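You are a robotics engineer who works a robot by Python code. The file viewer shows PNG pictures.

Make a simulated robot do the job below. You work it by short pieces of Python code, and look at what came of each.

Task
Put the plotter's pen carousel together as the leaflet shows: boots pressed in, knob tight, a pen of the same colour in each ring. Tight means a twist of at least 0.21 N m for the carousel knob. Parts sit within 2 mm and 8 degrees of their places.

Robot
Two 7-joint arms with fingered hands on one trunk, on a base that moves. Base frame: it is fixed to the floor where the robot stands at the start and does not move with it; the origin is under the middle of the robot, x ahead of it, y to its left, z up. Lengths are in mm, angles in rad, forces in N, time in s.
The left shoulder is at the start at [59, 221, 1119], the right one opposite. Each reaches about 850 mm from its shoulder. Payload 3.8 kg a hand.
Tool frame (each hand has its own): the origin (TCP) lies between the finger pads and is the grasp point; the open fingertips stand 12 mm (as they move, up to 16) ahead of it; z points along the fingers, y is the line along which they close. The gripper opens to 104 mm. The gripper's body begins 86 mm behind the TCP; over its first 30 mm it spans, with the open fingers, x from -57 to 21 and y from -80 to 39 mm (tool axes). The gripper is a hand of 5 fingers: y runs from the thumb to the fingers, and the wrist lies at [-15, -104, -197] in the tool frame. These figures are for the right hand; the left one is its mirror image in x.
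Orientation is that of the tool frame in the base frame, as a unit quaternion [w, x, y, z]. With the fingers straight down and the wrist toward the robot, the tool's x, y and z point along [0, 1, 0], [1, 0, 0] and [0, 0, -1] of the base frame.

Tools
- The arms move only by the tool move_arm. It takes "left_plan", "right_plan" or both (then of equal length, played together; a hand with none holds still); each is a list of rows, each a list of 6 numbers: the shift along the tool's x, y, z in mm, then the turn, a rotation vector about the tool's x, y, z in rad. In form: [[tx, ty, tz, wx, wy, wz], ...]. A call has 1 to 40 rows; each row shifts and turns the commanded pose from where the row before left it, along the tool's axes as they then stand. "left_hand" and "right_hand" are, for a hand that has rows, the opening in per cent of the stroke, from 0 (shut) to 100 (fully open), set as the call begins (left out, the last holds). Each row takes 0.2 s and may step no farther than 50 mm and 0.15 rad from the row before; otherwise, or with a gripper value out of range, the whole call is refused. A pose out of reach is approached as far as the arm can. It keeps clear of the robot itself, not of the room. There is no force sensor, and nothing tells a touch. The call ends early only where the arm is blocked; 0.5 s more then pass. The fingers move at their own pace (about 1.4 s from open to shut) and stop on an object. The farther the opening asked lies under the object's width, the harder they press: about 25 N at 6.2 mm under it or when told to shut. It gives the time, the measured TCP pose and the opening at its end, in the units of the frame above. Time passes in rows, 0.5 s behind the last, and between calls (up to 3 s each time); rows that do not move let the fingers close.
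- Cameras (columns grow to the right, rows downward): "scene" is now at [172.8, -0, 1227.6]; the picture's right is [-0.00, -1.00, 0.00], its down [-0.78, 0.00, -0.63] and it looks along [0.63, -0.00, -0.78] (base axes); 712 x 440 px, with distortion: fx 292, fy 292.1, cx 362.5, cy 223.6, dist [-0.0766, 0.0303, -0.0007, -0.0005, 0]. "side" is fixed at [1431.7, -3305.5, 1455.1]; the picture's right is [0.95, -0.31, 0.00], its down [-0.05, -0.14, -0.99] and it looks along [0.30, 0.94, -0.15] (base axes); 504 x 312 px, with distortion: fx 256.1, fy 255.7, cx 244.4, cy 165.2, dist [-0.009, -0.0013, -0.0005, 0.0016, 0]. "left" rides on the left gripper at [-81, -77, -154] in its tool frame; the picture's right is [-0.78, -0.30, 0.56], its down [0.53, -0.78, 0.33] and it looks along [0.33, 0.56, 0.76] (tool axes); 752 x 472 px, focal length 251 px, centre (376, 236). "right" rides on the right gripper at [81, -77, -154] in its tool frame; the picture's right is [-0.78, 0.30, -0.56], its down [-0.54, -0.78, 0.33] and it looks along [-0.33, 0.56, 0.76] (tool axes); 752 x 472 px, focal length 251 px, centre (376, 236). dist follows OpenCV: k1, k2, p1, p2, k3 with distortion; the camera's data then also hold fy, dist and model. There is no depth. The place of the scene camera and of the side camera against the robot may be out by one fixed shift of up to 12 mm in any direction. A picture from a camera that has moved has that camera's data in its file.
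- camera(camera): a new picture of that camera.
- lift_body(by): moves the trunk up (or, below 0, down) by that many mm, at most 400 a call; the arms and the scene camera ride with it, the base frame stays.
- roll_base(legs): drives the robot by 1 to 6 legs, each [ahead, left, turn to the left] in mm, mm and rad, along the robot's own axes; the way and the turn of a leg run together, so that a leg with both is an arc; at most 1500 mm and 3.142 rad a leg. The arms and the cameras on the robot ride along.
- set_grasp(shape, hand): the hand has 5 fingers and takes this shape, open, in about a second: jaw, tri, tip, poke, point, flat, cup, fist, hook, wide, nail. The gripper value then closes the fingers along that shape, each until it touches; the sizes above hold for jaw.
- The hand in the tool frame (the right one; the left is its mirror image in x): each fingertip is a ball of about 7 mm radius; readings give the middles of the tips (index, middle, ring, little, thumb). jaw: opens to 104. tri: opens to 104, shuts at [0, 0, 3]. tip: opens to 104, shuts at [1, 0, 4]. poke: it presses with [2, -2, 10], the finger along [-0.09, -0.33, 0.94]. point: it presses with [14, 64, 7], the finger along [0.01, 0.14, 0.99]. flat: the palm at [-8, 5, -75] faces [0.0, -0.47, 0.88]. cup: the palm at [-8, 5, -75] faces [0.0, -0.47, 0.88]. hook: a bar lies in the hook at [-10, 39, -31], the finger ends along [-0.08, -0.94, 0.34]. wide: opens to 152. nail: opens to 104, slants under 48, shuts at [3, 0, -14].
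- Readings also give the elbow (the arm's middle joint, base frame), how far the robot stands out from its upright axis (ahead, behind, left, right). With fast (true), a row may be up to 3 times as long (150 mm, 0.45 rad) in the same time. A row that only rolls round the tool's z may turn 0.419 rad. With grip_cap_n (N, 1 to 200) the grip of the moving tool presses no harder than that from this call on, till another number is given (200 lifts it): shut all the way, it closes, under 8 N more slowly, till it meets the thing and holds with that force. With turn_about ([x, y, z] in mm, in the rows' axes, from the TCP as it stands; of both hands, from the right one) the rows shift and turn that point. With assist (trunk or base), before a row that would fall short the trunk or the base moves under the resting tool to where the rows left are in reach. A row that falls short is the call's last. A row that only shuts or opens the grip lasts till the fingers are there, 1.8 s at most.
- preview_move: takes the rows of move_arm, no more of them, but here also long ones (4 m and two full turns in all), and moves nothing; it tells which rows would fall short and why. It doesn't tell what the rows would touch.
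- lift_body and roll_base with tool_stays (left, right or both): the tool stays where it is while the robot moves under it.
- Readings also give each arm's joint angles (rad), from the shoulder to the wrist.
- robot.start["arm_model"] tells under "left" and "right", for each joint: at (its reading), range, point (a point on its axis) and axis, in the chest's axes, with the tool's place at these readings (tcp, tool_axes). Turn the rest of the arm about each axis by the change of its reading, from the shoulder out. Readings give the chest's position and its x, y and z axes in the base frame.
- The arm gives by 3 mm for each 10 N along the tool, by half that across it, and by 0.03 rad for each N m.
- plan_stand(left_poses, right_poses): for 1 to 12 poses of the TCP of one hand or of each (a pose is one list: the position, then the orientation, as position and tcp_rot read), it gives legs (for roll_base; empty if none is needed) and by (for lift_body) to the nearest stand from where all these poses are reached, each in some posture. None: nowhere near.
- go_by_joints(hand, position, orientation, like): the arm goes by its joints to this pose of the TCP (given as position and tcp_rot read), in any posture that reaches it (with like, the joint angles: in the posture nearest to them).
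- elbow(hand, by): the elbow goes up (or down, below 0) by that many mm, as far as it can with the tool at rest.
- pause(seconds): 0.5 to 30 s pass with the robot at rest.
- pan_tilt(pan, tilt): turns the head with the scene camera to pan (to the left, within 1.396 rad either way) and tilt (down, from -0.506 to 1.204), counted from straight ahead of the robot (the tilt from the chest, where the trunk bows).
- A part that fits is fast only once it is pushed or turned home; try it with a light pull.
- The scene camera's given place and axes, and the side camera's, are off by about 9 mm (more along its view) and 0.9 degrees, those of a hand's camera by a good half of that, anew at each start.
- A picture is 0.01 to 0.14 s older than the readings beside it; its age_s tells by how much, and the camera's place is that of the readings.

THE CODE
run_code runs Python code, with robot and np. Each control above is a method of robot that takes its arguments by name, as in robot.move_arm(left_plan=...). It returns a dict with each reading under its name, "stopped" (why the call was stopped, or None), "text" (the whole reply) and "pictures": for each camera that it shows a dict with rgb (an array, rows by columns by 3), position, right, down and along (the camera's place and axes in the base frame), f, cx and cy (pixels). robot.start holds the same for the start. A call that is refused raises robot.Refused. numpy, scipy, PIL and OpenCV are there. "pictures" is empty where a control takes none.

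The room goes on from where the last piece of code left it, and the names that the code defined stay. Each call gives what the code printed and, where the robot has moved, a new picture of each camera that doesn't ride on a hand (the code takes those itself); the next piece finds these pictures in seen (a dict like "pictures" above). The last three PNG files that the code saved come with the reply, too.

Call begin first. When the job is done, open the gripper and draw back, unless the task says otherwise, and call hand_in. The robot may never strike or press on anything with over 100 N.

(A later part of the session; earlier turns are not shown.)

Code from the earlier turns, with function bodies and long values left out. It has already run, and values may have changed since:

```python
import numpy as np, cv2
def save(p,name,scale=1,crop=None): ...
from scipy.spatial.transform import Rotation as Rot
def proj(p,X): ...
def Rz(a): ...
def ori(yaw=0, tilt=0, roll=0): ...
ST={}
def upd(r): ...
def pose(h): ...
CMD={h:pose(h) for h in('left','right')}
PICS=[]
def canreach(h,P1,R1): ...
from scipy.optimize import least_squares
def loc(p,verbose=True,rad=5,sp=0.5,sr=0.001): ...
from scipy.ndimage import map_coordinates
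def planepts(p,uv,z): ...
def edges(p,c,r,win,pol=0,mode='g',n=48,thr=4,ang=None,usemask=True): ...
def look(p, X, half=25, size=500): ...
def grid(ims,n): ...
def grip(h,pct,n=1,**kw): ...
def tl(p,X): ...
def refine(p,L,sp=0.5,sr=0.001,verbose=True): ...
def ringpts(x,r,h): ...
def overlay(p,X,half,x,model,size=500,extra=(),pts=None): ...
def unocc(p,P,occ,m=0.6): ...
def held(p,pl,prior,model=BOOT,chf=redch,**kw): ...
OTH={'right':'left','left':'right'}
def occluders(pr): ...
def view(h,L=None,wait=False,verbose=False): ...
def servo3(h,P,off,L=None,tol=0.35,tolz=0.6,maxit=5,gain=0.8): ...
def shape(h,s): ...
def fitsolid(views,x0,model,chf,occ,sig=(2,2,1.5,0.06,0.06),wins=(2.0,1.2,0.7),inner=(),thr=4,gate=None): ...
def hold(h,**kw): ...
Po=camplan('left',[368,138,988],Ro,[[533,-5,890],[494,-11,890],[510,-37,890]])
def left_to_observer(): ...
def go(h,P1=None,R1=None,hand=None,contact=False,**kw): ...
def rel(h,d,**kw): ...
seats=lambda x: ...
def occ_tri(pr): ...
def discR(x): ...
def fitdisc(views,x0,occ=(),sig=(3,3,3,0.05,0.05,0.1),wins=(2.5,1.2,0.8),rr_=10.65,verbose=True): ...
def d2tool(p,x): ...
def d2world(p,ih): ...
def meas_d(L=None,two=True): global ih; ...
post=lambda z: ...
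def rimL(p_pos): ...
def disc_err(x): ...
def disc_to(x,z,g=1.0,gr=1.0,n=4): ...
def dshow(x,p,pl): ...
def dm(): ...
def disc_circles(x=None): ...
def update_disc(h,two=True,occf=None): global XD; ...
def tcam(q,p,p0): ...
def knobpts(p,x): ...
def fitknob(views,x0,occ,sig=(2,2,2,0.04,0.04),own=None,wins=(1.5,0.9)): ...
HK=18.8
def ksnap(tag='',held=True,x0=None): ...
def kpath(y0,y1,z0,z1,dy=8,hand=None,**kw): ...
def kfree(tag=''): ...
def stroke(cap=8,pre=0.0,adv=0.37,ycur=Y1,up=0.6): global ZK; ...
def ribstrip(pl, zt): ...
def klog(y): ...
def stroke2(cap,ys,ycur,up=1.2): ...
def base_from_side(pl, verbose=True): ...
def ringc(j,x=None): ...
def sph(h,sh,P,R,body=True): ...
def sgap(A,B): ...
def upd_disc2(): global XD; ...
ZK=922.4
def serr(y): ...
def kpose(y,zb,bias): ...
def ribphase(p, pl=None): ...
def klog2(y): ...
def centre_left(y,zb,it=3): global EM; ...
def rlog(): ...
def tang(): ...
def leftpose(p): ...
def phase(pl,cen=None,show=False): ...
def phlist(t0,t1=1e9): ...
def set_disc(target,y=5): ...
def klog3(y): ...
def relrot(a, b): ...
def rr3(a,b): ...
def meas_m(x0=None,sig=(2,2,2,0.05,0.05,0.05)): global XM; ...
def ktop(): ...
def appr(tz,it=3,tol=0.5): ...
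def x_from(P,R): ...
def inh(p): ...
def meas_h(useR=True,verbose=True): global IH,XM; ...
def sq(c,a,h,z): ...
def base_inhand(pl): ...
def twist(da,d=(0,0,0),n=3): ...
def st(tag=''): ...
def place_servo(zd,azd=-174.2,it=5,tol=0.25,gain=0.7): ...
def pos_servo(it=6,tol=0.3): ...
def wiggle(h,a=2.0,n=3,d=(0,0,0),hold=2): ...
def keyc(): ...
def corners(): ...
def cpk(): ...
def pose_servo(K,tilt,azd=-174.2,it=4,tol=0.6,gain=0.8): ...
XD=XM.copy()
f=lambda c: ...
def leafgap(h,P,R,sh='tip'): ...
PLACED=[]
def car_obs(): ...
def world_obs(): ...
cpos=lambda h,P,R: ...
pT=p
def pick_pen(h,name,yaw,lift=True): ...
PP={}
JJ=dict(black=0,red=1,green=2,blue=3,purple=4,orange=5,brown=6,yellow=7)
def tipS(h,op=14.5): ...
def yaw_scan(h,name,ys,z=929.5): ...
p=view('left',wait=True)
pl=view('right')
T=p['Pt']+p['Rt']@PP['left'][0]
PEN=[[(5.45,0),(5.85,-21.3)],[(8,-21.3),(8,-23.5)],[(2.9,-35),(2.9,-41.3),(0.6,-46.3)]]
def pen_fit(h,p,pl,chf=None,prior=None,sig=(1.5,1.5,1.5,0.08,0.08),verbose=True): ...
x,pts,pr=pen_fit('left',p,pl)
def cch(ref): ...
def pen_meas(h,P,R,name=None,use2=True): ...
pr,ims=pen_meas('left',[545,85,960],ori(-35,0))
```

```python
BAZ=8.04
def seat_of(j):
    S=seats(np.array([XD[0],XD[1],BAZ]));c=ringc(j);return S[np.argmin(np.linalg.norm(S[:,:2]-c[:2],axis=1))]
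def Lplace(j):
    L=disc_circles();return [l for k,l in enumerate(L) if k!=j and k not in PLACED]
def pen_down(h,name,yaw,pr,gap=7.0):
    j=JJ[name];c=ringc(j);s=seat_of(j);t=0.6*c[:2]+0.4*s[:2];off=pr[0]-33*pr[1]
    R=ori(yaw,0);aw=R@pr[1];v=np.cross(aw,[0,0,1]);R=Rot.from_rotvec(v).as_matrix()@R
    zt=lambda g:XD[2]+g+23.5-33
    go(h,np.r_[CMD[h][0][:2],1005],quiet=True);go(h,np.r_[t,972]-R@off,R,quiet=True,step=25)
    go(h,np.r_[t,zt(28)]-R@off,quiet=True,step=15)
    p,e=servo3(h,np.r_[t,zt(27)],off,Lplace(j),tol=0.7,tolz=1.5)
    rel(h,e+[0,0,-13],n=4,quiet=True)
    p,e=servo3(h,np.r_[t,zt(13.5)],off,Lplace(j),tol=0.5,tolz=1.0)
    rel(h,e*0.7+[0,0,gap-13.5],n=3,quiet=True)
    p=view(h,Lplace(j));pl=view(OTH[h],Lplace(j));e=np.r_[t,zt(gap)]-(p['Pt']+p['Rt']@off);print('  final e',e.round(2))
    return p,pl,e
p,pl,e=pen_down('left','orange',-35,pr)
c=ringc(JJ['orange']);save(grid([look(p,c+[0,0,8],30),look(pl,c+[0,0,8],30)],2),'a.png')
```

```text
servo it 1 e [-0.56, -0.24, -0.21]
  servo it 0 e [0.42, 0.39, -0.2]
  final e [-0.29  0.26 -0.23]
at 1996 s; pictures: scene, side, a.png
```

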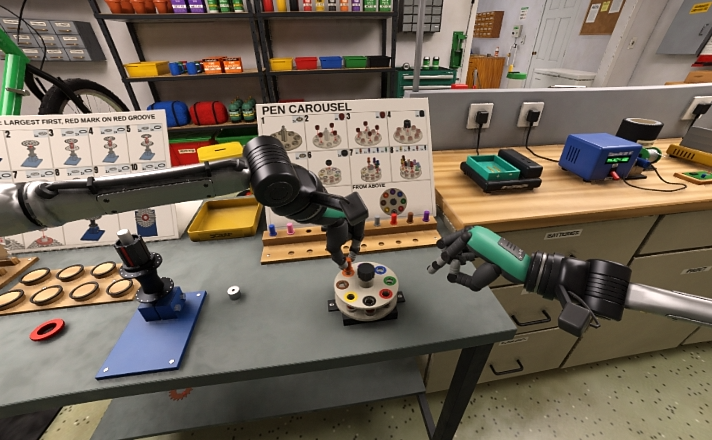

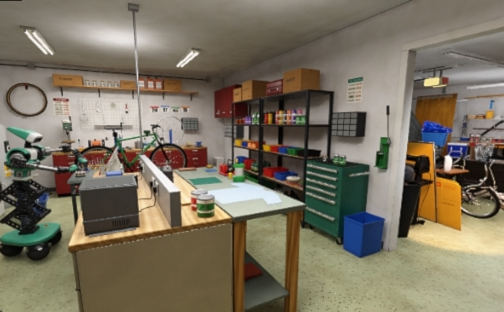

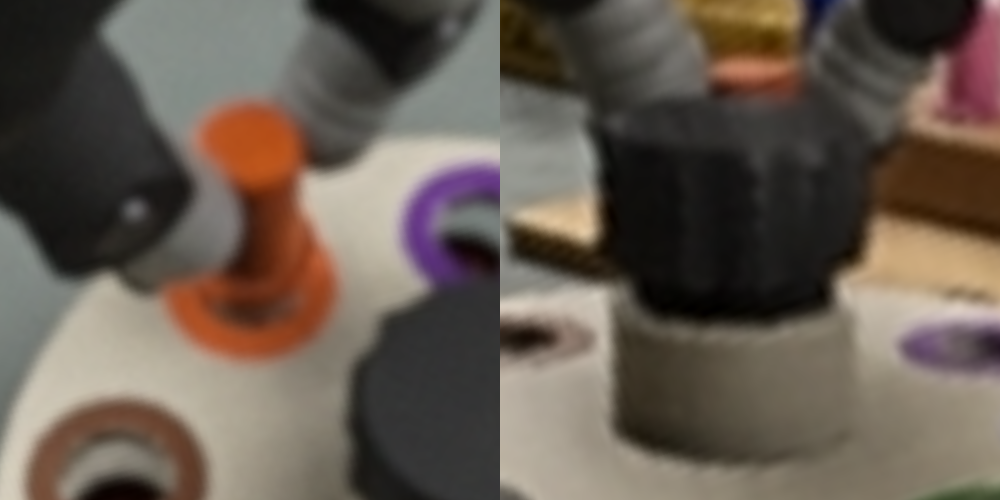

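```python
grip('left',18);upd(robot.pause(seconds=0.6))
p1=view('left',Lplace(5))
rel('left',[0,0,22],n=4,quiet=True)
p2=view('left',Lplace(5))
c=ringc(5);x=np.r_[c[:2],XD[2]+23.5,0,0]
save(grid([overlay(v,c+[0,0,10],22,x,PEN[:2],600) for v in(p1,p2)],2),'a.png')
```

```text
at 1999 s; pictures: scene, side, a.png
```

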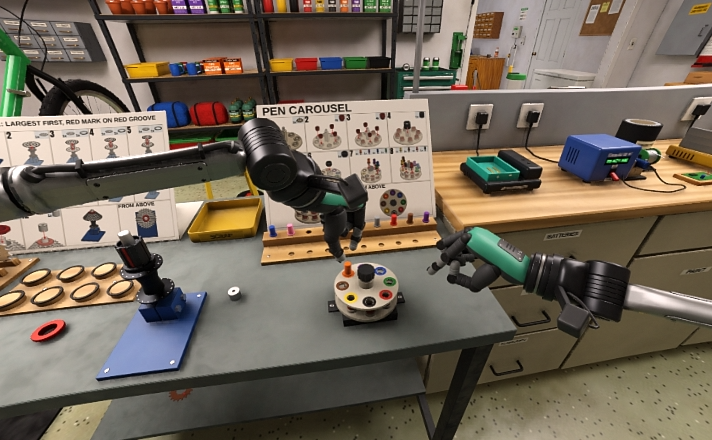

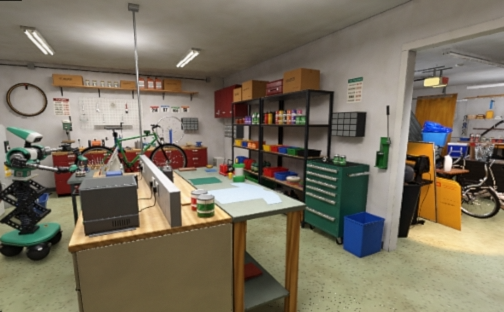

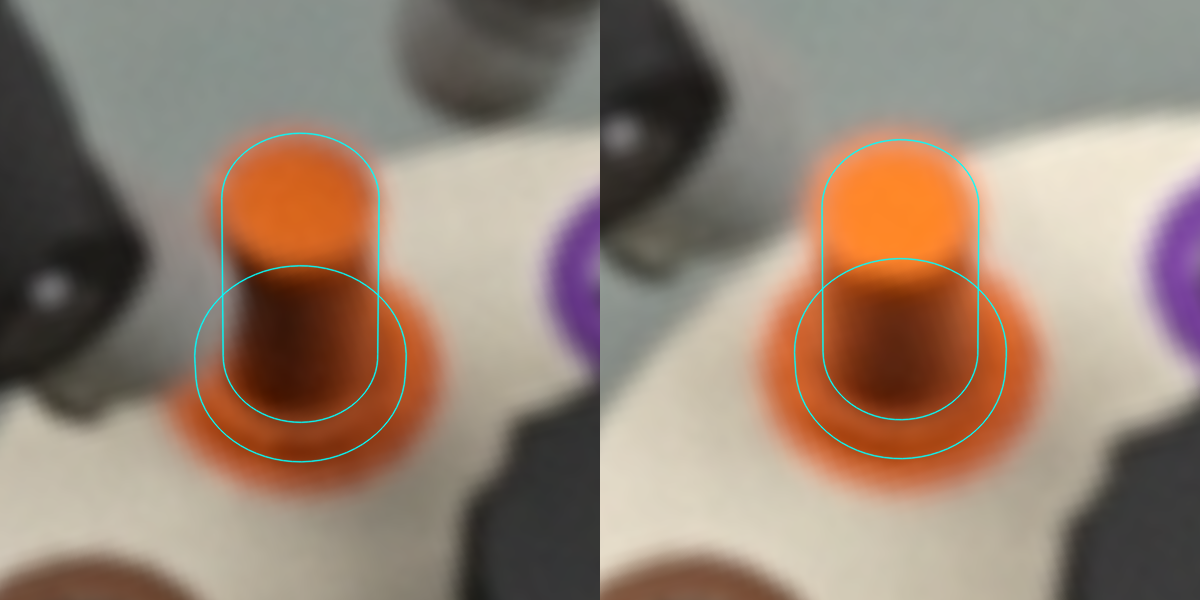

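```python
PLACED.append(5)
rel('left',[0,0,70],quiet=True)
left_to_observer()
pl=view('left',Lplace(5),wait=True)
c=ringc(5);x=np.r_[c[:2],XD[2]+23.5,0,0]
save(grid([overlay(pl,c+[0,0,2],26,x,PEN,700),look(pl,c+[0,0,2],26,700)],2),'a.png');save(look(pl,XD[:3],70,900),'b.png')
print(base_from_side(pl))
```

```text
observer 169 156 [161.9, 489.1, 1061.3]
  base(side) [532.99, -4.31, 8.46, 7.15] n 23 [2, 3, 4]
[532.994  -4.314   8.465]
at 2005 s; pictures: scene, side, a.png, b.png
```

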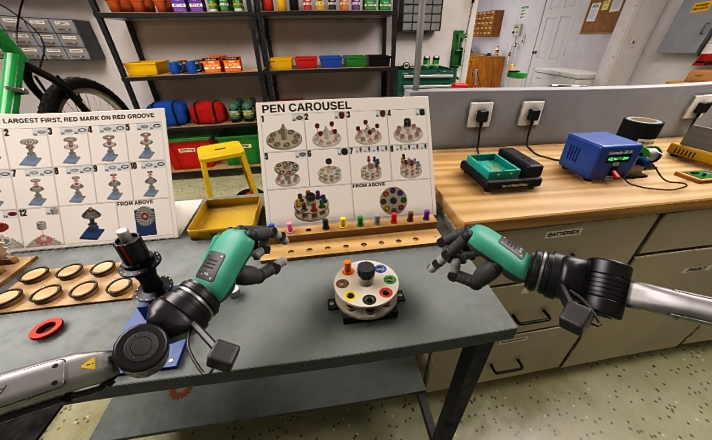

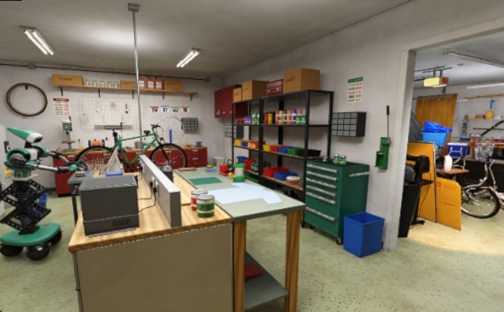

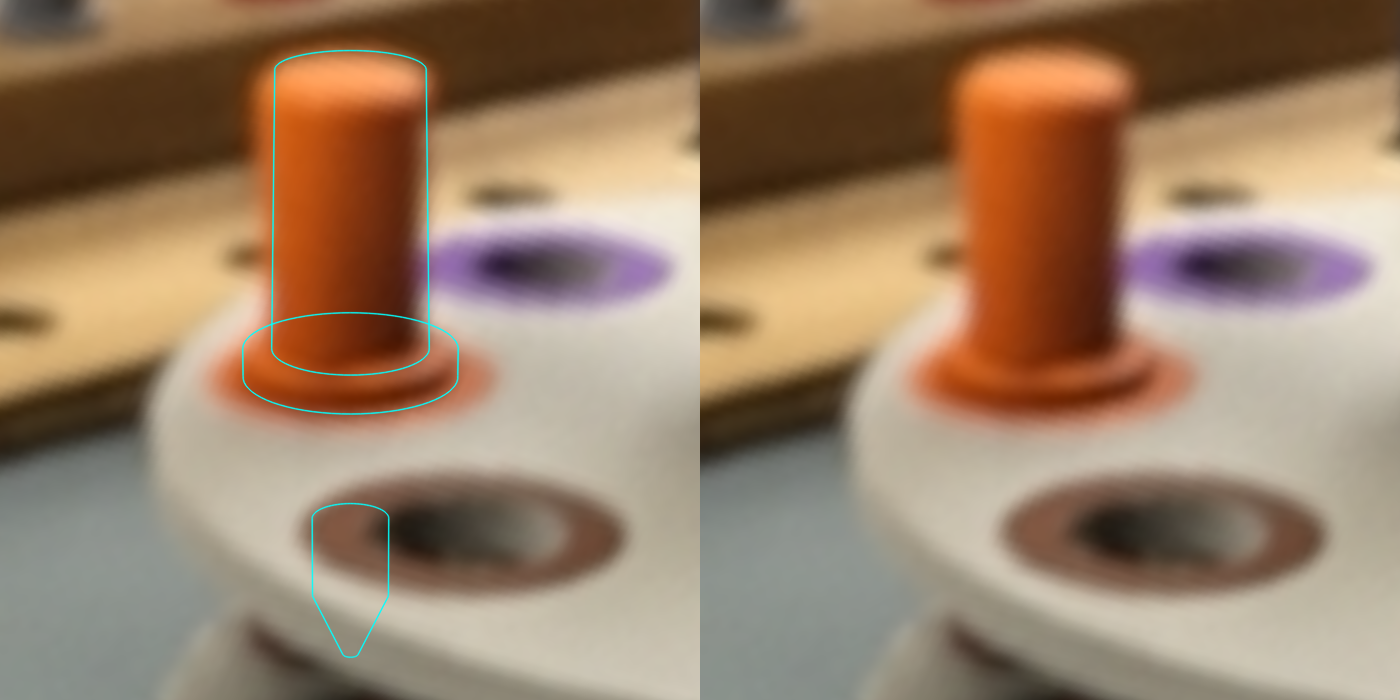

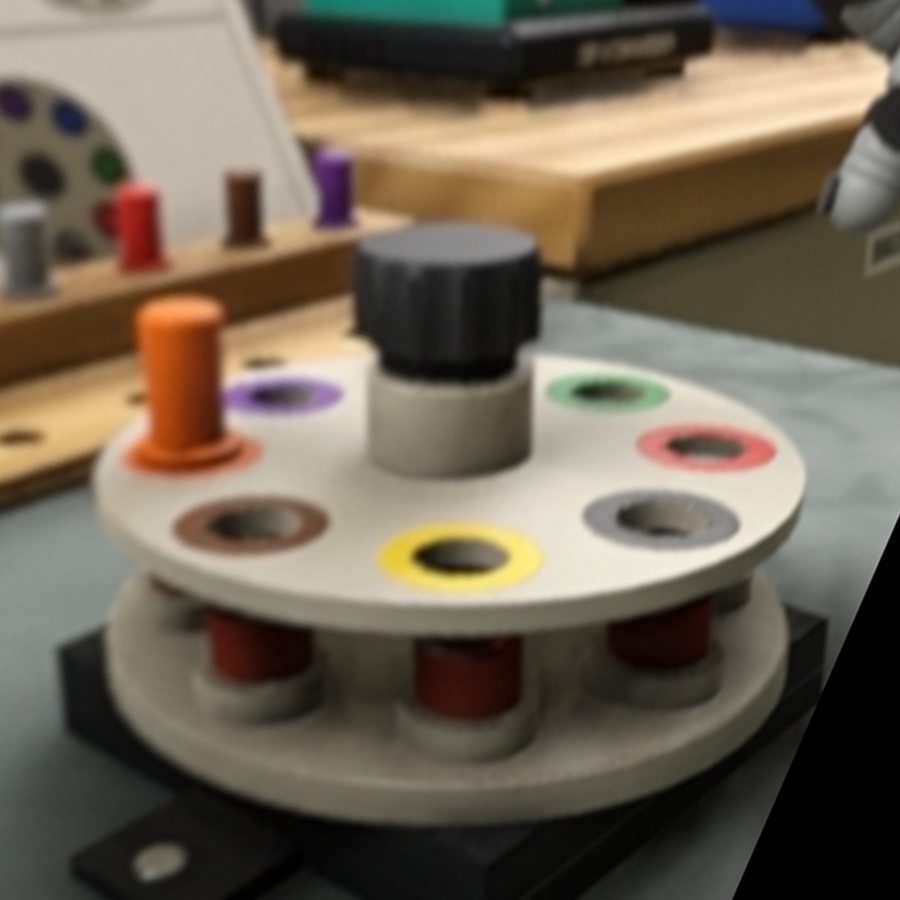

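```python
for r in PICS[-45:]:
    if r['cam']=='right': print(r['id'],round(r['state']['time_s']),np.round(r['state']['left_position'],0))
ids=[r['id'] for r in PICS[-45:] if r['cam']=='right' and abs(r['state']['left_position'][0]-470)<4]
qr=loc(PICS[ids[0]],verbose=False);ql=loc(PICS[ids[0]-1],verbose=False)
aw=ql['Rt']@pr[1];x=np.r_[ql['Pt']+ql['Rt']@pr[0],aw[:2]/aw[2]]
x2,pts,med=fitsolid([qr],x,PEN,cch([200,80,20]),occluders(ql),sig=(0.5,0.5,1,0.02,0.02),thr=3);print(x,x2)
def rings_over(v,x,rs,X,half,size=900):
    return overlay(v,X,half,None,None,size,[ringpts(x,r,h) for r,h in rs])
rs=[(6,0),(8,-21.3),(8,-23.5),(5.8,-30),(2.9,-35),(2.9,-41.3),(0.6,-46.3)]
save(grid([rings_over(qr,x2,rs,x2[:3]-[0,0,22],27),look(qr,x2[:3]-[0,0,22],27,900)],2),'a.png')
```

```text
1790 1949 [530.  -8. 949.]
1792 1950 [531.  -7. 949.]
1794 1951 [530.  -7. 946.]
1796 1952 [531.  -7. 942.]
1798 1953 [528. -12. 944.]
1800 1954 [530. -10. 942.]
1802 1955 [532.  -8. 941.]
1804 1957 [533.  -5. 940.]
1806 1958 [534.  -5. 935.]
1808 1960 [534.  -5. 935.]
1810 1960 [534.  -5. 935.]
1822 1982 [557.  28. 972.]
1824 1986 [469. -48. 965.]
1826 1990 [544.  88. 960.]
1831 1996 [560.  27. 937.]
[467.286 -47.946 966.556   0.012  -0.031] [467.855 -47.244 966.484   0.019  -0.046]
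at 2005 s; pictures: a.png
```

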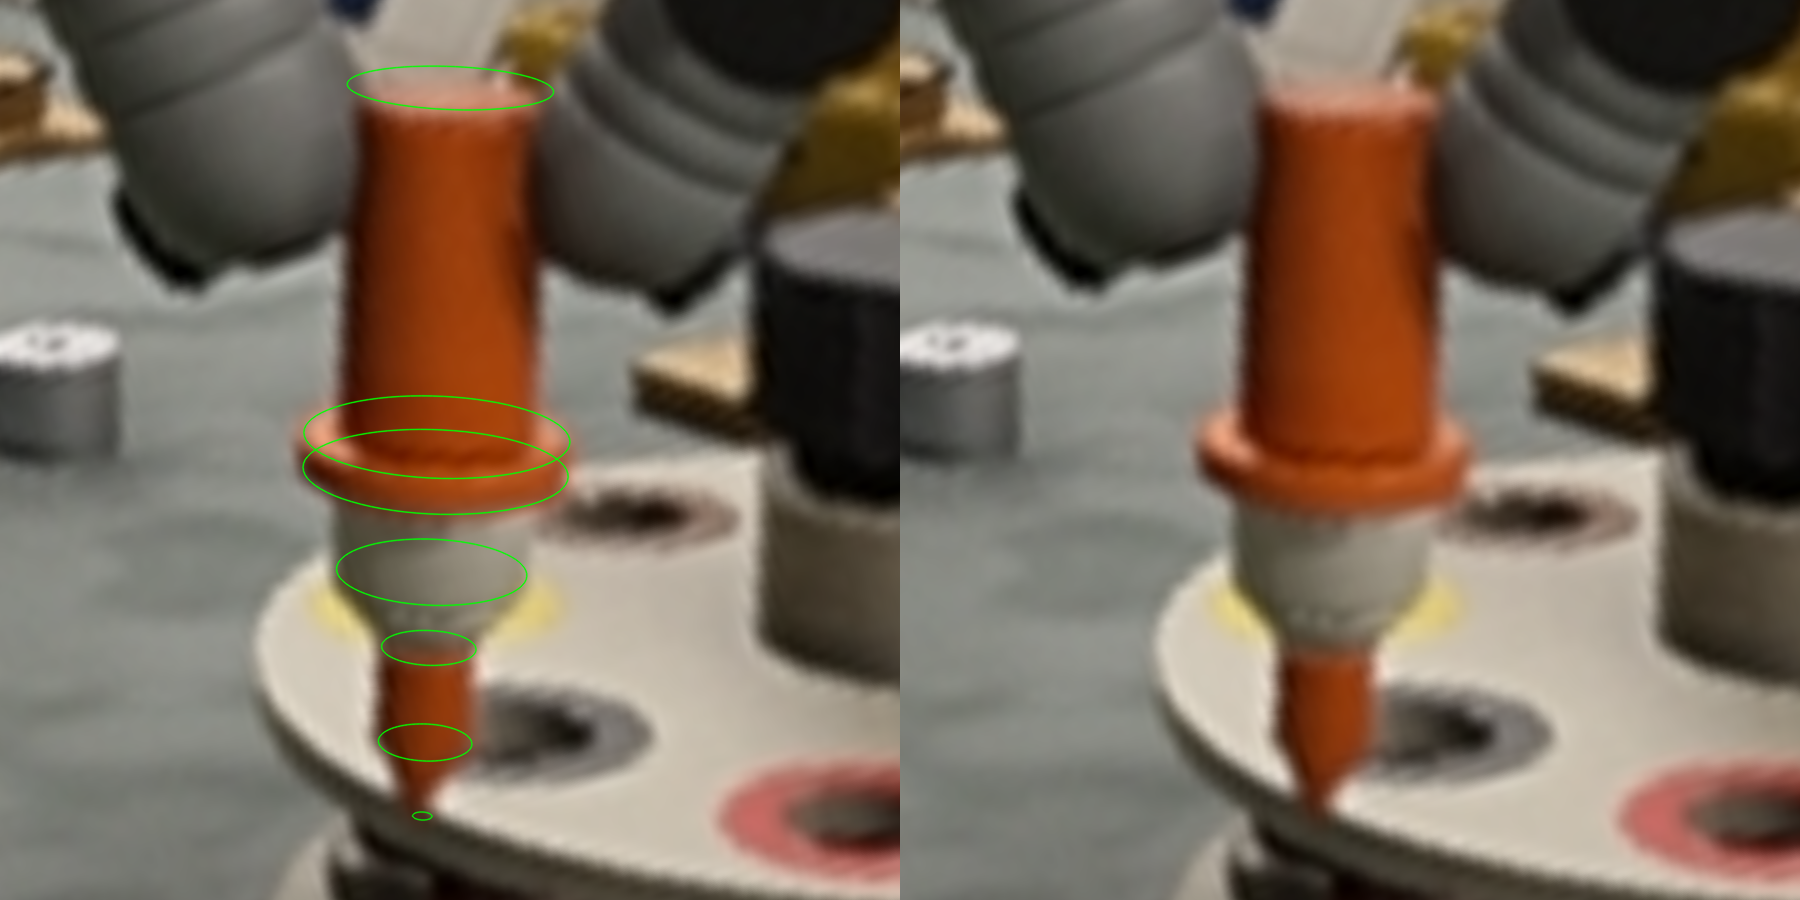

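```python
CMD['right']=(pose('right')[0],CMD['right'][1])
rel('right',[-10,-20,90],quiet=True)
upd(robot.elbow(hand='right',by=120))
go('right',[530,-90,1040],ori(-40,0),quiet=True,rstep=0.1)
hold('right',grip_cap_n=200);shape('right','wide')
for o in(100,85,72):
    grip('right',o);upd(robot.pause(seconds=0.6));print(o,ST['right_opening'],ST['right_fingertips'])
grip('right',85)
print(ST['right_elbow'],ST['right_joint angles'])
```

```text
100 151.8 [[5.8, 83.7, -14.1], [-11.0, 83.5, -12.8], [-26.9, 82.5, -17.1], [-46.3, 77.2, -37.7], [-0.5, -84.1, -16.6]]
85 129.8 [[5.8, 71.1, -5.5], [-10.9, 72.1, -4.6], [-26.7, 71.8, -8.0], [-43.2, 68.8, -28.1], [0.0, -71.5, -6.7]]
72 108.6 [[5.0, 60.6, 1.1], [-11.1, 63.1, 2.5], [-26.7, 62.3, -0.9], [-43.7, 59.8, -21.6], [0.0, -62.8, -0.7]]
[289.1, -327.2, 1274.6] [2.335, 0.45, -1.934, 1.761, -1.67, 1.623, -1.234]
at 2019 s; pictures: scene, side
```

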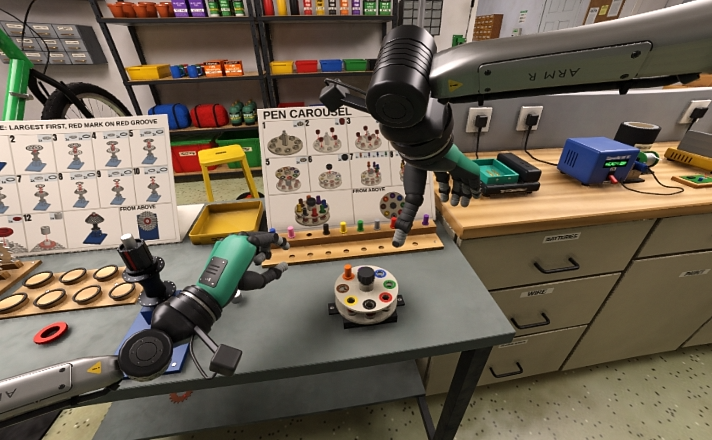

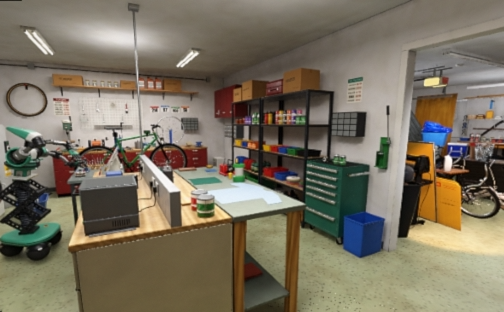

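```python
yawD=-40;R=ori(yawD,0);offD=np.array([-1.5,0,1.3]);tgt=np.r_[XD[:2],906]
assert canreach('right',tgt-R@offD,R)
go('right',np.r_[XD[:2],1010]-R@offD,R,hand=82,quiet=True)
go('right',np.r_[XD[:2],945]-R@offD,R,quiet=True,step=20)
p,e=servo3('right',np.r_[XD[:2],943],offD,Lplace(5),tol=0.8,tolz=1.5)
pl=view('left',Lplace(5));ims=[look(p,XD[:3],90),look(pl,XD[:3]+[0,0,25],90)]
rel('right',e+[0,0,-25],n=5,quiet=True)
p,e=servo3('right',np.r_[XD[:2],917],offD,Lplace(5),tol=0.8,tolz=1.5)
pl=view('left',Lplace(5));ims+=[look(p,XD[:3],90),look(pl,XD[:3]+[0,0,25],90)]
save(grid(ims,2),'a.png');print(ST['right_fingertips'])
```

```text
servo it 1 e [-0.3, 0.67, -1.39]
  servo it 1 e [-0.21, -0.43, -0.21]
[[6.2, 69.2, -3.4], [-10.8, 69.3, -2.0], [-27.1, 70.7, -5.5], [-43.1, 66.9, -26.0], [0.2, -71.0, -4.0]]
at 2024 s; pictures: scene, side, a.png
```

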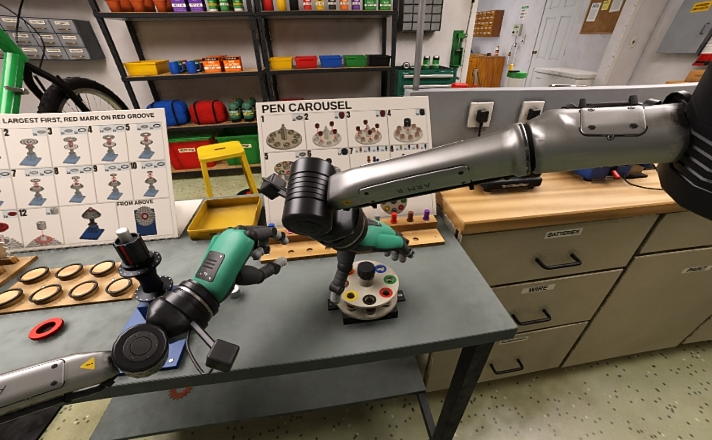

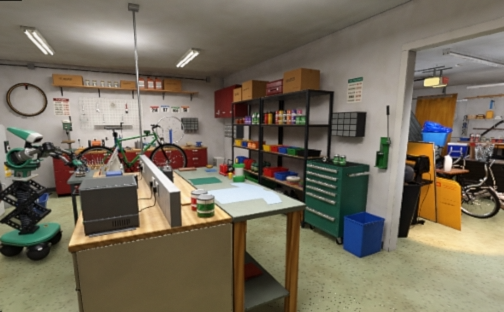

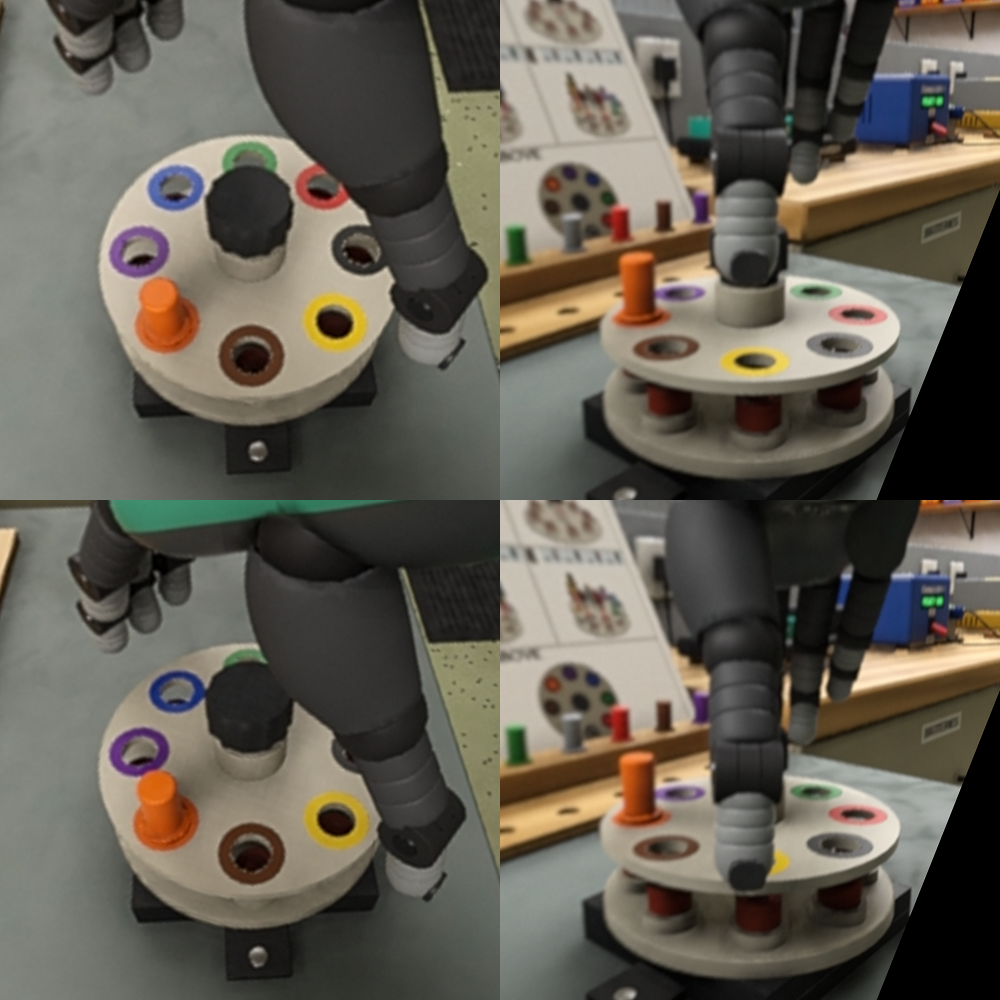

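```python
def measD(tag=''):
    global XD
    p=view('right');pl=view('left');ft=np.array(ST['right_fingertips'])
    occ=[(p['Pt']+p['Rt']@(ft[4]+t*(np.array([0,-52,-70])-ft[4])),9+9*t) for t in np.linspace(0,1,9)]
    occ+=[(np.r_[XD[:2],z],14.3) for z in(925,932,936)]+[(ringc(j)+[0,0,z],8.2 if z<4 else 6.5) for j in PLACED for z in(1,6,12,18)]
    XD=fitdisc([p,pl],XD,occ,sig=(1,1,0.5,0.01,0.01,0.1),wins=(2.5,1.3,0.8),verbose=False)
    pl=refine(pl,Lplace(-1),verbose=False);xb=base_from_side(pl,verbose=False)
    lag=np.degrees(Rot.from_matrix(p['Rt']@CMD['right'][1].T).as_rotvec())[2]
    print(tag,'disc',XD[:3].round(2).tolist(),'tilt',np.degrees(XD[3:5]).round(1),'az %.2f base %.2f diff %.2f'%(np.degrees(XD[5])+180,xb[2],np.degrees(XD[5])+180-xb[2]),'lag %.2f'%lag,'knob',np.round(phase(pl,XD[:2])[0] or -1,1) if False else '',ft[[0,1,4]].round(1).tolist())
    return p,pl,xb
rel('right',e+[0,0,-11],n=4,quiet=True)
p,e=servo3('right',tgt,offD,Lplace(5),tol=0.6,tolz=0.6)
p,pl,xb=measD('open')
grip('right',0,grip_cap_n=7);upd(robot.pause(seconds=0.8))
p,pl,xb=measD('closed');print(ST['right_fingertips'],tl(p,np.r_[XD[:2],906]))
save(grid([look(p,XD[:3],90,700),look(pl,XD[:3]+[0,0,5],70,700)],2),'a.png')
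```

```text
servo it 0 e [-0.25, 0.24, -0.28]
open disc [533.34, -5.04, 908.34] tilt [0.  0.3] az 6.18 base 8.83 diff -2.65 lag -0.39 knob  [[6.2, 69.2, -3.4], [-10.8, 69.3, -2.0], [0.2, -71.0, -4.0]]
closed disc [532.79, -4.75, 908.66] tilt [0.  0.1] az 6.34 base 8.48 diff -2.14 lag -0.37 knob  [[5.5, 58.4, 3.3], [-11.3, 58.1, 3.8], [-0.4, -59.6, 0.5]]
[[5.5, 58.4, 3.3], [-11.3, 58.1, 3.8], [-27.7, 53.0, 0.2], [-42.1, 51.8, -16.5], [-0.4, -59.6, 0.5]] [-1.607 -0.736  1.904]
at 2027 s; pictures: scene, side, a.png
```

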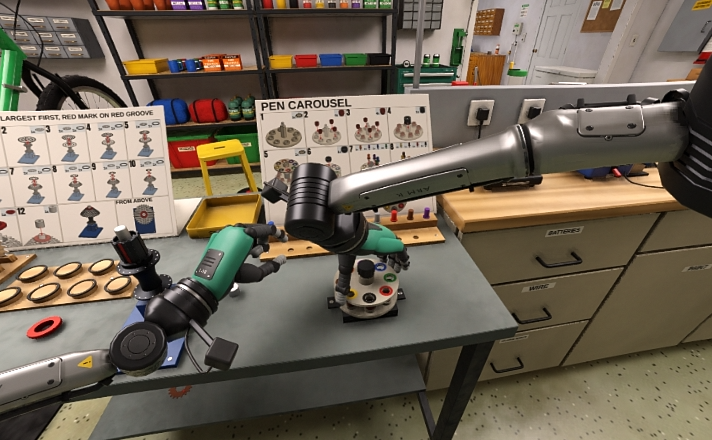

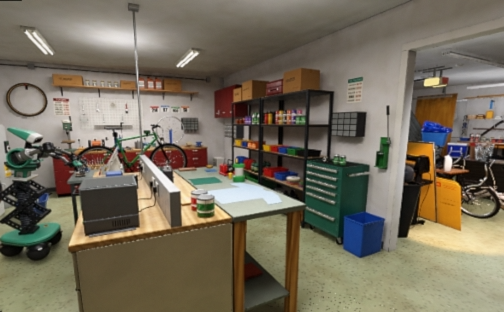

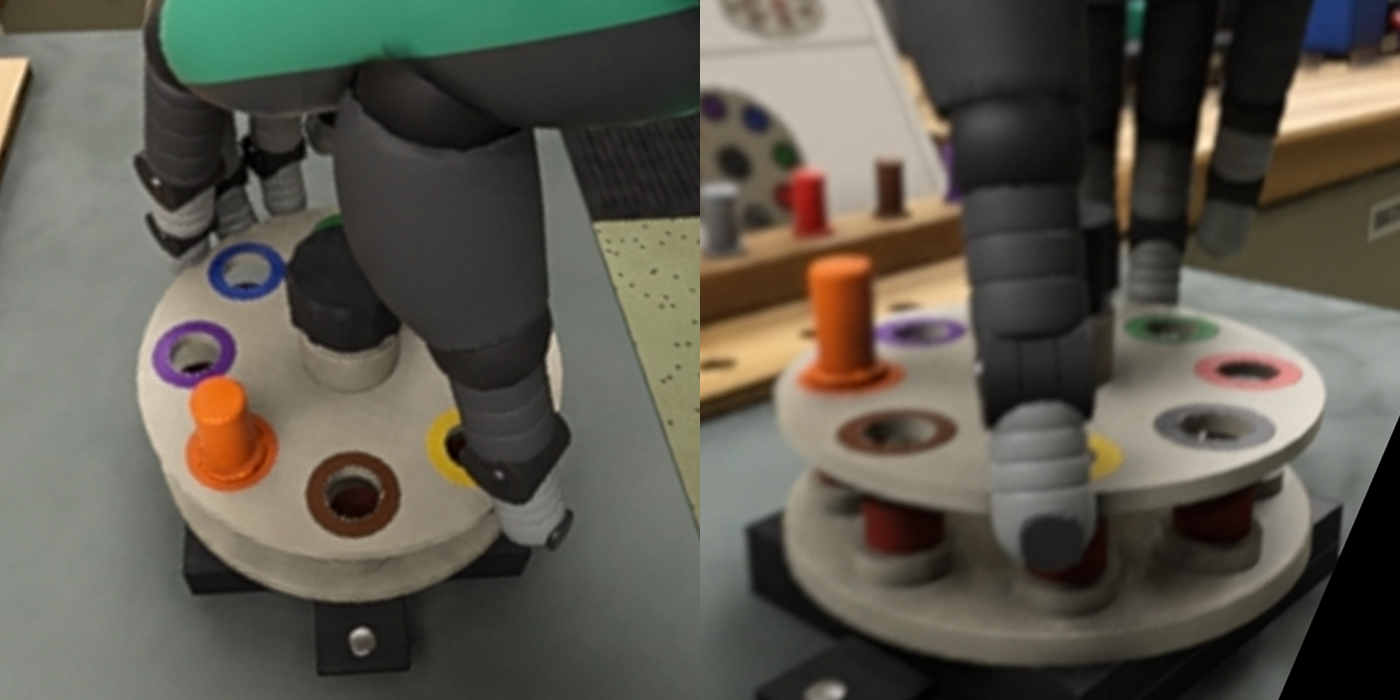

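```python
tot=0
def dstep(da):
    global tot
    P,R=CMD['right'];Pm=pose('right')[0];k=P+R@offD;Q=Rz(da)
    go('right',k+Q@(P-k),Q@R,n=3,quiet=True,contact=True);tot+=da
    p,pl,xb=measD('%.1f'%tot);assert XD[2]<909.6 and np.degrees(np.abs(XD[3:5])).max()<1.5
    return np.degrees(XD[5])+180-xb[2],p,pl
for i in range(5):
    d,p,pl=dstep(1.0)
    if d>-0.6: break
```

```text
1.0 disc [532.68, -4.7, 908.63] tilt [0.1 0.2] az 6.78 base 9.08 diff -2.29 lag -0.44 knob  [[5.5, 58.4, 3.3], [-11.3, 58.1, 3.8], [-0.4, -59.6, 0.5]]
2.0 disc [532.18, -4.59, 909.05] tilt [ 0.1 -0. ] az 7.35 base 9.61 diff -2.26 lag -0.70 knob  [[6.2, 59.8, 2.6], [-11.3, 58.1, 3.8], [-0.4, -59.6, 0.5]]
3.0 disc [532.56, -4.75, 908.78] tilt [0.1 0.2] az 8.36 base 10.37 diff -2.01 lag -0.82 knob  [[4.7, 59.1, 3.8], [-11.3, 58.1, 3.8], [-0.4, -59.6, 0.5]]
4.0 disc [532.8, -4.91, 908.85] tilt [0.1 0.2] az 8.80 base 10.82 diff -2.01 lag -0.86 knob  [[4.7, 59.1, 3.8], [-11.3, 58.1, 3.8], [-0.4, -59.6, 0.5]]
5.0 disc [532.43, -4.88, 908.92] tilt [0.1 0. ] az 9.70 base 10.33 diff -0.63 lag -0.90 knob  [[4.7, 59.1, 3.8], [-11.3, 58.1, 3.8], [-0.4, -59.6, 0.5]]
at 2031 s; pictures: scene, side
```

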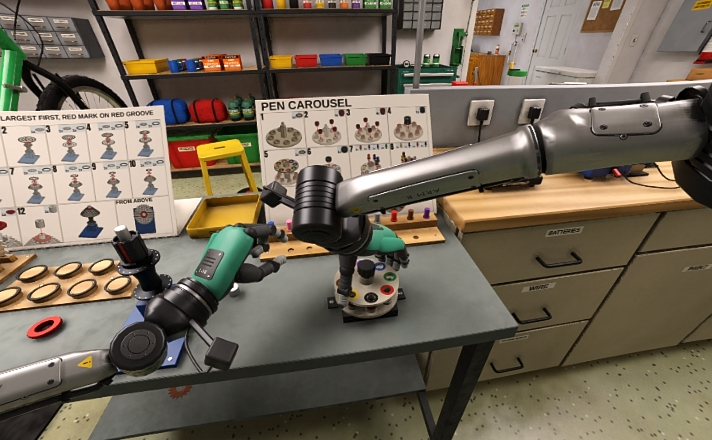

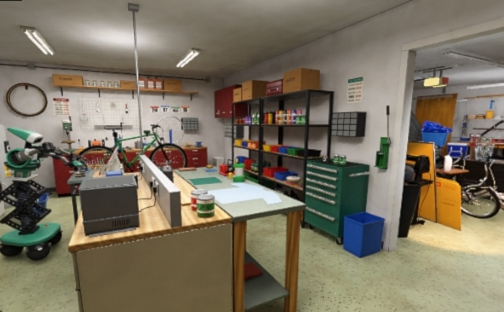

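```python
d,p,pl=dstep(0.6)
grip('right',82);upd(robot.pause(seconds=0.6))
measD('rel')
rel('right',[0,0,55],n=6,quiet=True)
p,pl,xb=measD('up')
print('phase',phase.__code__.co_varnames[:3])
save(grid([look(p,XD[:3],70,700),look(pl,XD[:3]+[0,0,5],70,700)],2),'a.png')
```

```text
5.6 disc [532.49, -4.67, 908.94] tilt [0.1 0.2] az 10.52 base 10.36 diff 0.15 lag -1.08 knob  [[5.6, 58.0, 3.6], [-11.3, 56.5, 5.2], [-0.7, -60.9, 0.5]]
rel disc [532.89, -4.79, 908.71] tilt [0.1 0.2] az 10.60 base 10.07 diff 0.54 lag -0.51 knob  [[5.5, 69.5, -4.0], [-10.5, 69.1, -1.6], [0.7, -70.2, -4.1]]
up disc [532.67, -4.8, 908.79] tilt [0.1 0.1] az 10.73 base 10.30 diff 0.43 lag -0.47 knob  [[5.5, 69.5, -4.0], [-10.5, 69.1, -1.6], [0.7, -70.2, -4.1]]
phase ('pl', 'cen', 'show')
at 2036 s; pictures: scene, side, a.png
```

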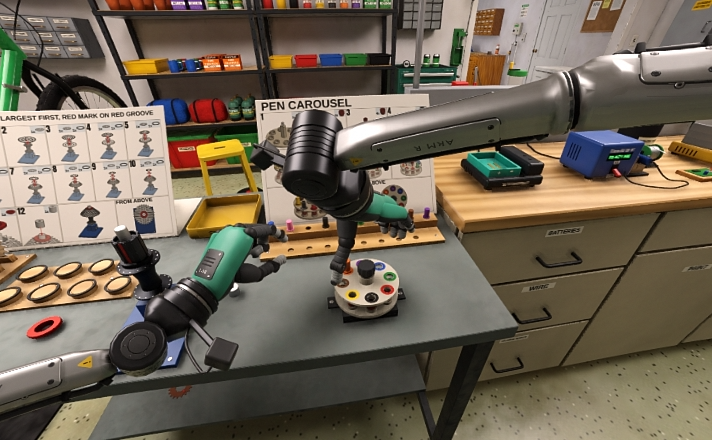

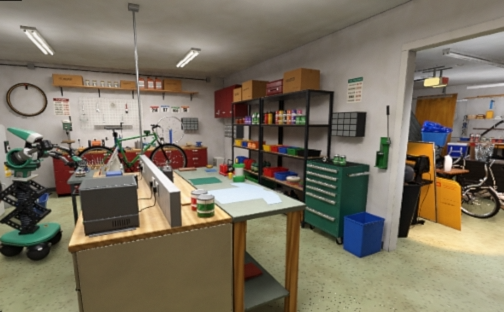

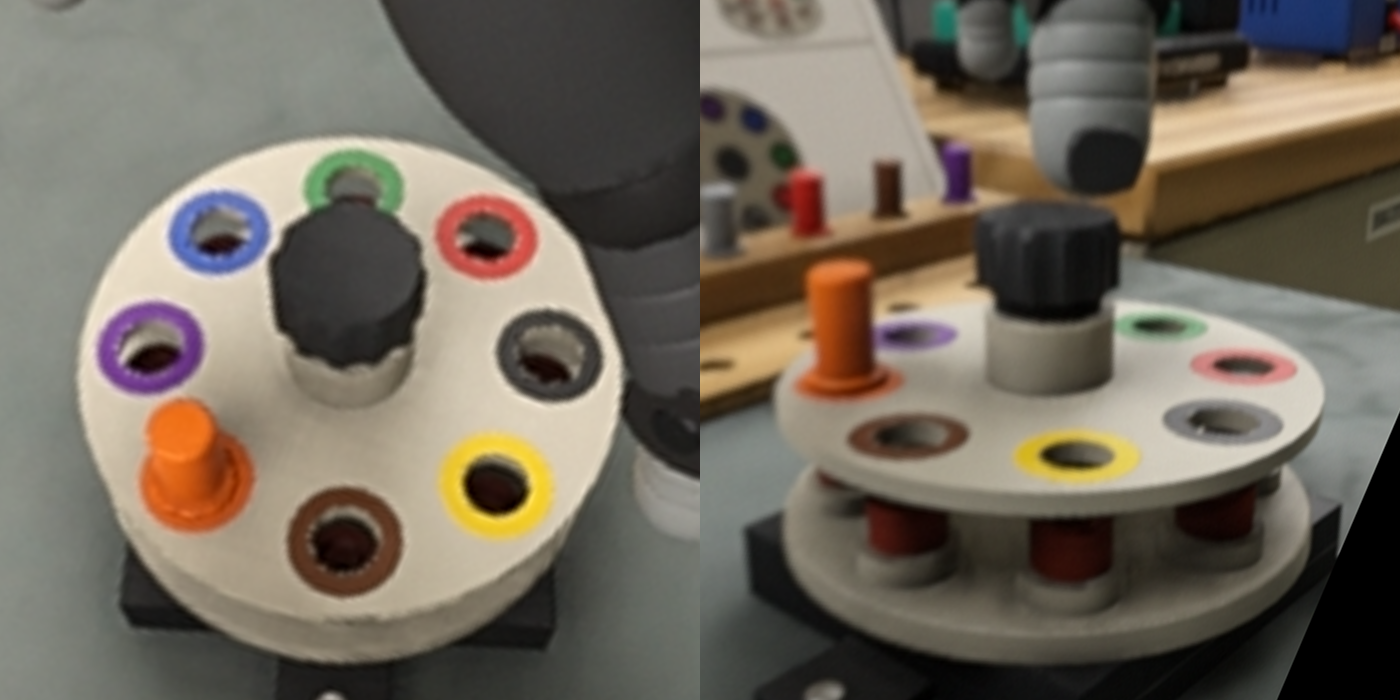

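```python
def phase2(pl,cen):
    d=pl['position'][:2]-cen;a0=np.arctan2(d[1],d[0]);t=a0+np.radians(np.arange(-55,55.1,1.));z=ZK+HK-np.linspace(3,11.5,12)
    P=np.stack([cen[0]+13.6*np.cos(t)[None]+0*z[:,None],cen[1]+13.6*np.sin(t)[None]+0*z[:,None],z[:,None]+0*t[None]],-1)
    uv=proj(pl,P.reshape(-1,3));v=map_coordinates(pl['rgb'].astype(np.float32).mean(-1),[uv[:,1],uv[:,0]],order=3).reshape(12,-1).mean(0)
    u=t-a0;A=np.c_[np.ones_like(u),u,u*u,np.cos(12*t),np.sin(12*t)];c=np.linalg.lstsq(A,np.log(v+8),rcond=None)[0]
    return round(np.degrees(np.arctan2(c[4],c[3]))/12%30,1),round(np.hypot(c[3],c[4]),3)
for r in PICS[1830:]:
    if r['cam']=='left' and np.linalg.norm(np.array(r['state']['left_position'])-Po)<10 and r['state']['right_position'][2]>930:
        q=refine(loc(r,verbose=False),[dict(c=XD[:3].copy(),r=54,pol=-1,mode='g',n=72)],verbose=False)
        print(r['id'],round(r['state']['time_s']),phase2(q,XD[:2]),base_from_side(q,verbose=False).round(2))
```

```text
1834 2005 (np.float64(21.1), np.float64(0.106)) [533.36  -4.85   8.51]
1837 2022 (np.float64(25.3), np.float64(0.083)) [533.48  -4.76   8.6 ]
1861 2036 (np.float64(25.0), np.float64(0.072)) [533.36  -4.63  10.29]
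at 2036 s; pictures: none, as the robot has not moved
```

```python
BAZ=10.3
def ktop_phase(p,occ=(),show=False):
    cen=XD[:2];d=cen-p['position'][:2];a0=np.degrees(np.arctan2(d[1],d[0]));zt=ZK+HK-0.3
    e=edges(p,[*cen,zt],13.6,1.4,pol=1,mode='g',n=150,ang=(a0-80,a0+80),usemask=False,thr=8);P=planepts(p,e,zt)
    ok=unocc(p,P+np.c_[(P[:,:2]-cen)*0.1,0*P[:,0]],occ) if len(occ) else np.ones(len(P),bool);P=P[ok,:2]-cen
    t=np.arctan2(P[:,1],P[:,0]);r=np.hypot(*P.T);A=np.c_[np.ones_like(t),np.cos(t),np.sin(t),np.cos(12*t),np.sin(12*t)]
    s=least_squares(lambda c:A@c-r,[13.6,0,0,0,0],loss='cauchy',f_scale=0.2);c=s.x
    return round(np.degrees(np.arctan2(c[4],c[3]))/12%30,1),round(np.hypot(c[3],c[4]),2),len(t)
print('before twist (top view), base 8.2:',ktop_phase(pT))
print('after, base 10.3:',ktop_phase(refine(p,Lplace(-1),verbose=False)))
hold('right',grip_cap_n=200);rel('right',[0,0,25],quiet=True);shape('right','tri');grip('right',44);upd(robot.pause(seconds=0.6))
offK=np.array([0.3,-0.3,-6.0]);KTP=np.r_[XD[:2],ZK+HK];R=ori(-38,0)
go('right',KTP+[0,0,22]-R@offK,R,quiet=True,step=15)
p,e=servo3('right',KTP+[0,0,22],offK,Lplace(-1),tol=0.6,tolz=1.5);print(ktop_phase(p,occ_tri(p)))
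rel('right',e+[0,0,-22],n=5,quiet=True)
p,e=servo3('right',KTP,offK,Lplace(-1),tol=0.35,tolz=0.8);print(ktop_phase(p,occ_tri(p)))
pl=view('left',Lplace(-1));pK0=p
save(grid([look(p,KTP-[0,0,15],45,600),look(pl,KTP-[0,0,15],45,600)],2),'a.png');print(ST['right_fingertips'])
```

```text
before twist (top view), base 8.2: (np.float64(29.6), np.float64(0.47), 150)
after, base 10.3: (np.float64(5.9), np.float64(0.21), 150)
  servo it 1 e [-0.33, 0.12, -0.4]
(np.float64(6.8), np.float64(0.23), 150)
  servo it 1 e [0.34, -0.08, 0.22]
(np.float64(6.7), np.float64(0.12), 146)
[[8.7, 30.4, 4.2], [-8.6, 30.2, 3.9], [-25.2, -7.3, -53.8], [-35.9, -8.1, -61.6], [-0.7, -30.9, 3.1]]
at 2044 s; pictures: scene, side, a.png
```

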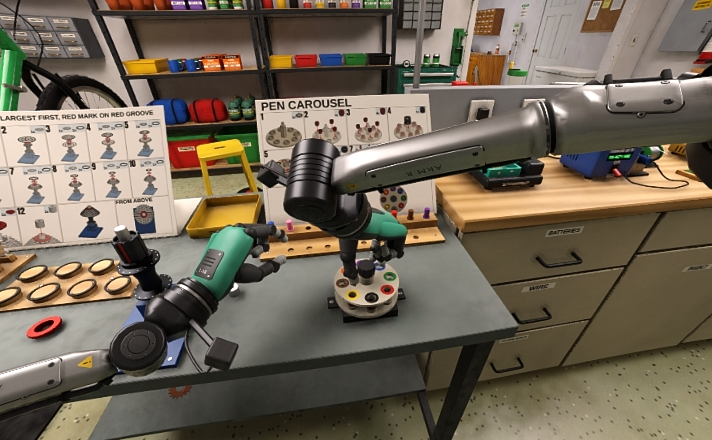

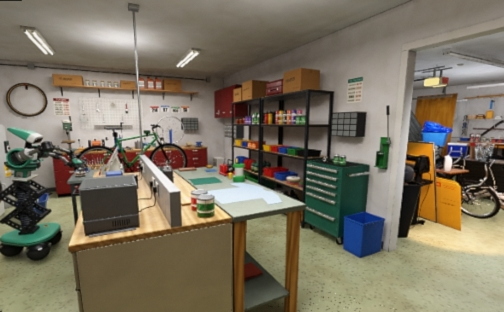

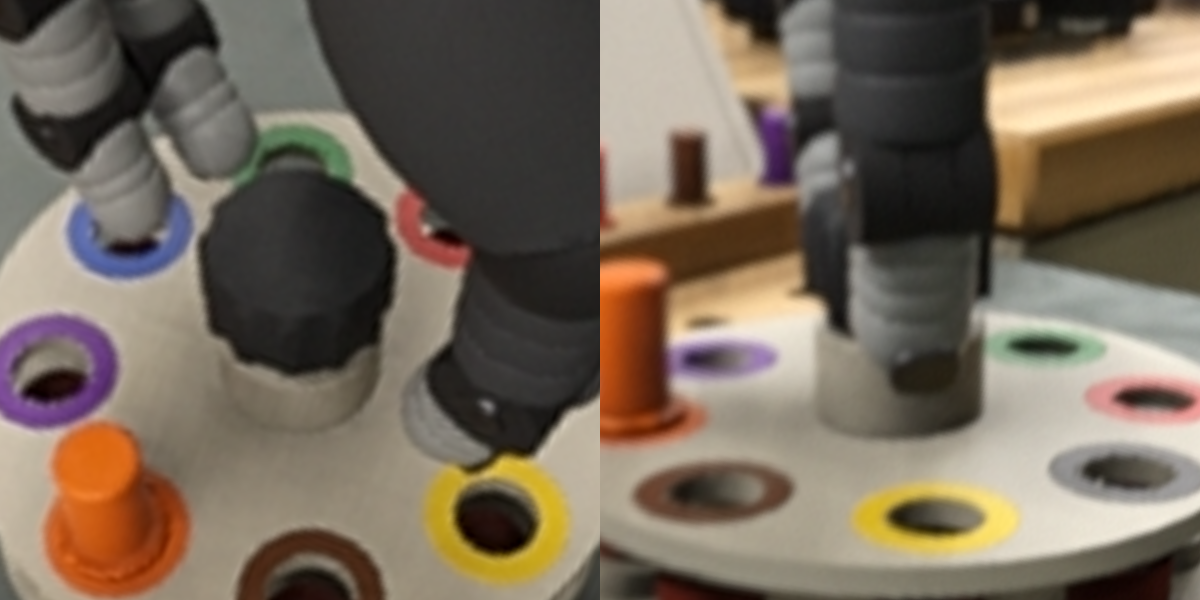

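```python
def measK(tag=''):
    global XD
    p=view('right');pl=view('left');ft=np.array(ST['right_fingertips'])
    occ=occ_tri(p)+[(np.r_[XD[:2],z],14.3) for z in(925,932,936)]+[(ringc(j)+[0,0,z],8.2 if z<4 else 6.5) for j in PLACED for z in(1,6,12,18)]
    XD=fitdisc([p,pl],XD,occ,sig=(1,1,0.5,0.01,0.01,0.1),wins=(2.5,1.3,0.8),verbose=False)
    pl=refine(pl,Lplace(-1),verbose=False);xb=base_from_side(pl,verbose=False)
    lag=np.degrees(Rot.from_matrix(p['Rt']@CMD['right'][1].T).as_rotvec())[2];lag2=np.degrees(Rot.from_matrix(pose('right')[1]@CMD['right'][1].T).as_rotvec())[2]
    print(tag,XD[:3].round(1).tolist(),np.degrees(XD[3:5]).round(1),'az %.2f base %.2f diff %.2f'%(np.degrees(XD[5])+180,xb[2],np.degrees(XD[5])+180-xb[2]),'lag %.2f %.2f'%(lag,lag2),'knob in tool',tl(p,np.r_[XD[:2],ZK+HK]).round(1),ft[[0,1,4]].round(1).tolist())
    return p,pl,lag,ft
tot=0
def kstep(da,dz=0):
    global tot
    P,R=CMD['right'];k=P+R@offK;Q=Rz(da)
    go('right',k+Q@(P-k)+[0,0,dz],Q@R,n=3,quiet=True,contact=True);tot+=da
    p,pl,lag,ft=measK('%.1f'%tot);assert XD[2]<909.6 and np.degrees(np.abs(XD[3:5])).max()<1.2
    return p,pl,lag,ft
p,pl,lag0,ft=measK('open');pK0=p
grip('right',0,grip_cap_n=7);upd(robot.pause(seconds=0.6));grip('right',0,grip_cap_n=16);upd(robot.pause(seconds=0.5))
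p,pl,lag1,ft1=measK('closed')
for i in range(5):
    p,pl,lag,ft=kstep(-2.0)
    if abs(ft[4,0]-ft1[4,0])>2.2 or lag-lag0>0.6: break
```

```text
open [532.6, -4.8, 908.8] [0.1 0.1] az 10.78 base 10.36 diff 0.42 lag -0.36 -0.30 knob in tool [ 0.2  0.2 -6.1] [[8.7, 30.4, 4.2], [-8.6, 30.2, 3.9], [-0.7, -30.9, 3.1]]
closed [532.6, -4.8, 908.9] [0.1 0.1] az 10.75 base 10.36 diff 0.39 lag -0.42 -0.41 knob in tool [ 0.5  0.2 -6.5] [[9.4, 17.5, 3.7], [-9.3, 17.0, 3.8], [1.3, -19.0, 3.1]]
-2.0 [533.3, -4.9, 908.6] [0.1 0.1] az 10.91 base 10.30 diff 0.61 lag -0.15 -0.46 knob in tool [-0.2  0.4 -7.3] [[9.6, 17.6, 3.5], [-9.0, 16.7, 3.8], [-0.1, -18.8, 3.3]]
-4.0 [533.0, -5.0, 908.7] [0.1 0. ] az 10.74 base 9.94 diff 0.80 lag -0.05 -0.25 knob in tool [-0.   0.3 -6.8] [[9.6, 17.6, 3.5], [-9.0, 16.7, 3.8], [-0.1, -18.8, 3.3]]
-6.0 [532.8, -4.8, 908.8] [0. 0.] az 8.92 base 8.19 diff 0.73 lag 0.15 0.05 knob in tool [-0.3  0.2 -7.1] [[8.2, 17.3, 3.9], [-9.0, 16.7, 3.8], [-0.1, -18.8, 3.3]]
-8.0 [532.6, -4.9, 908.9] [0.1 0.1] az 8.42 base 7.77 diff 0.65 lag -0.42 -0.31 knob in tool [-0.3  0.  -7.2] [[8.2, 17.3, 3.9], [-9.0, 16.7, 3.8], [-1.1, -18.4, 3.1]]
at 2051 s; pictures: scene, side
```

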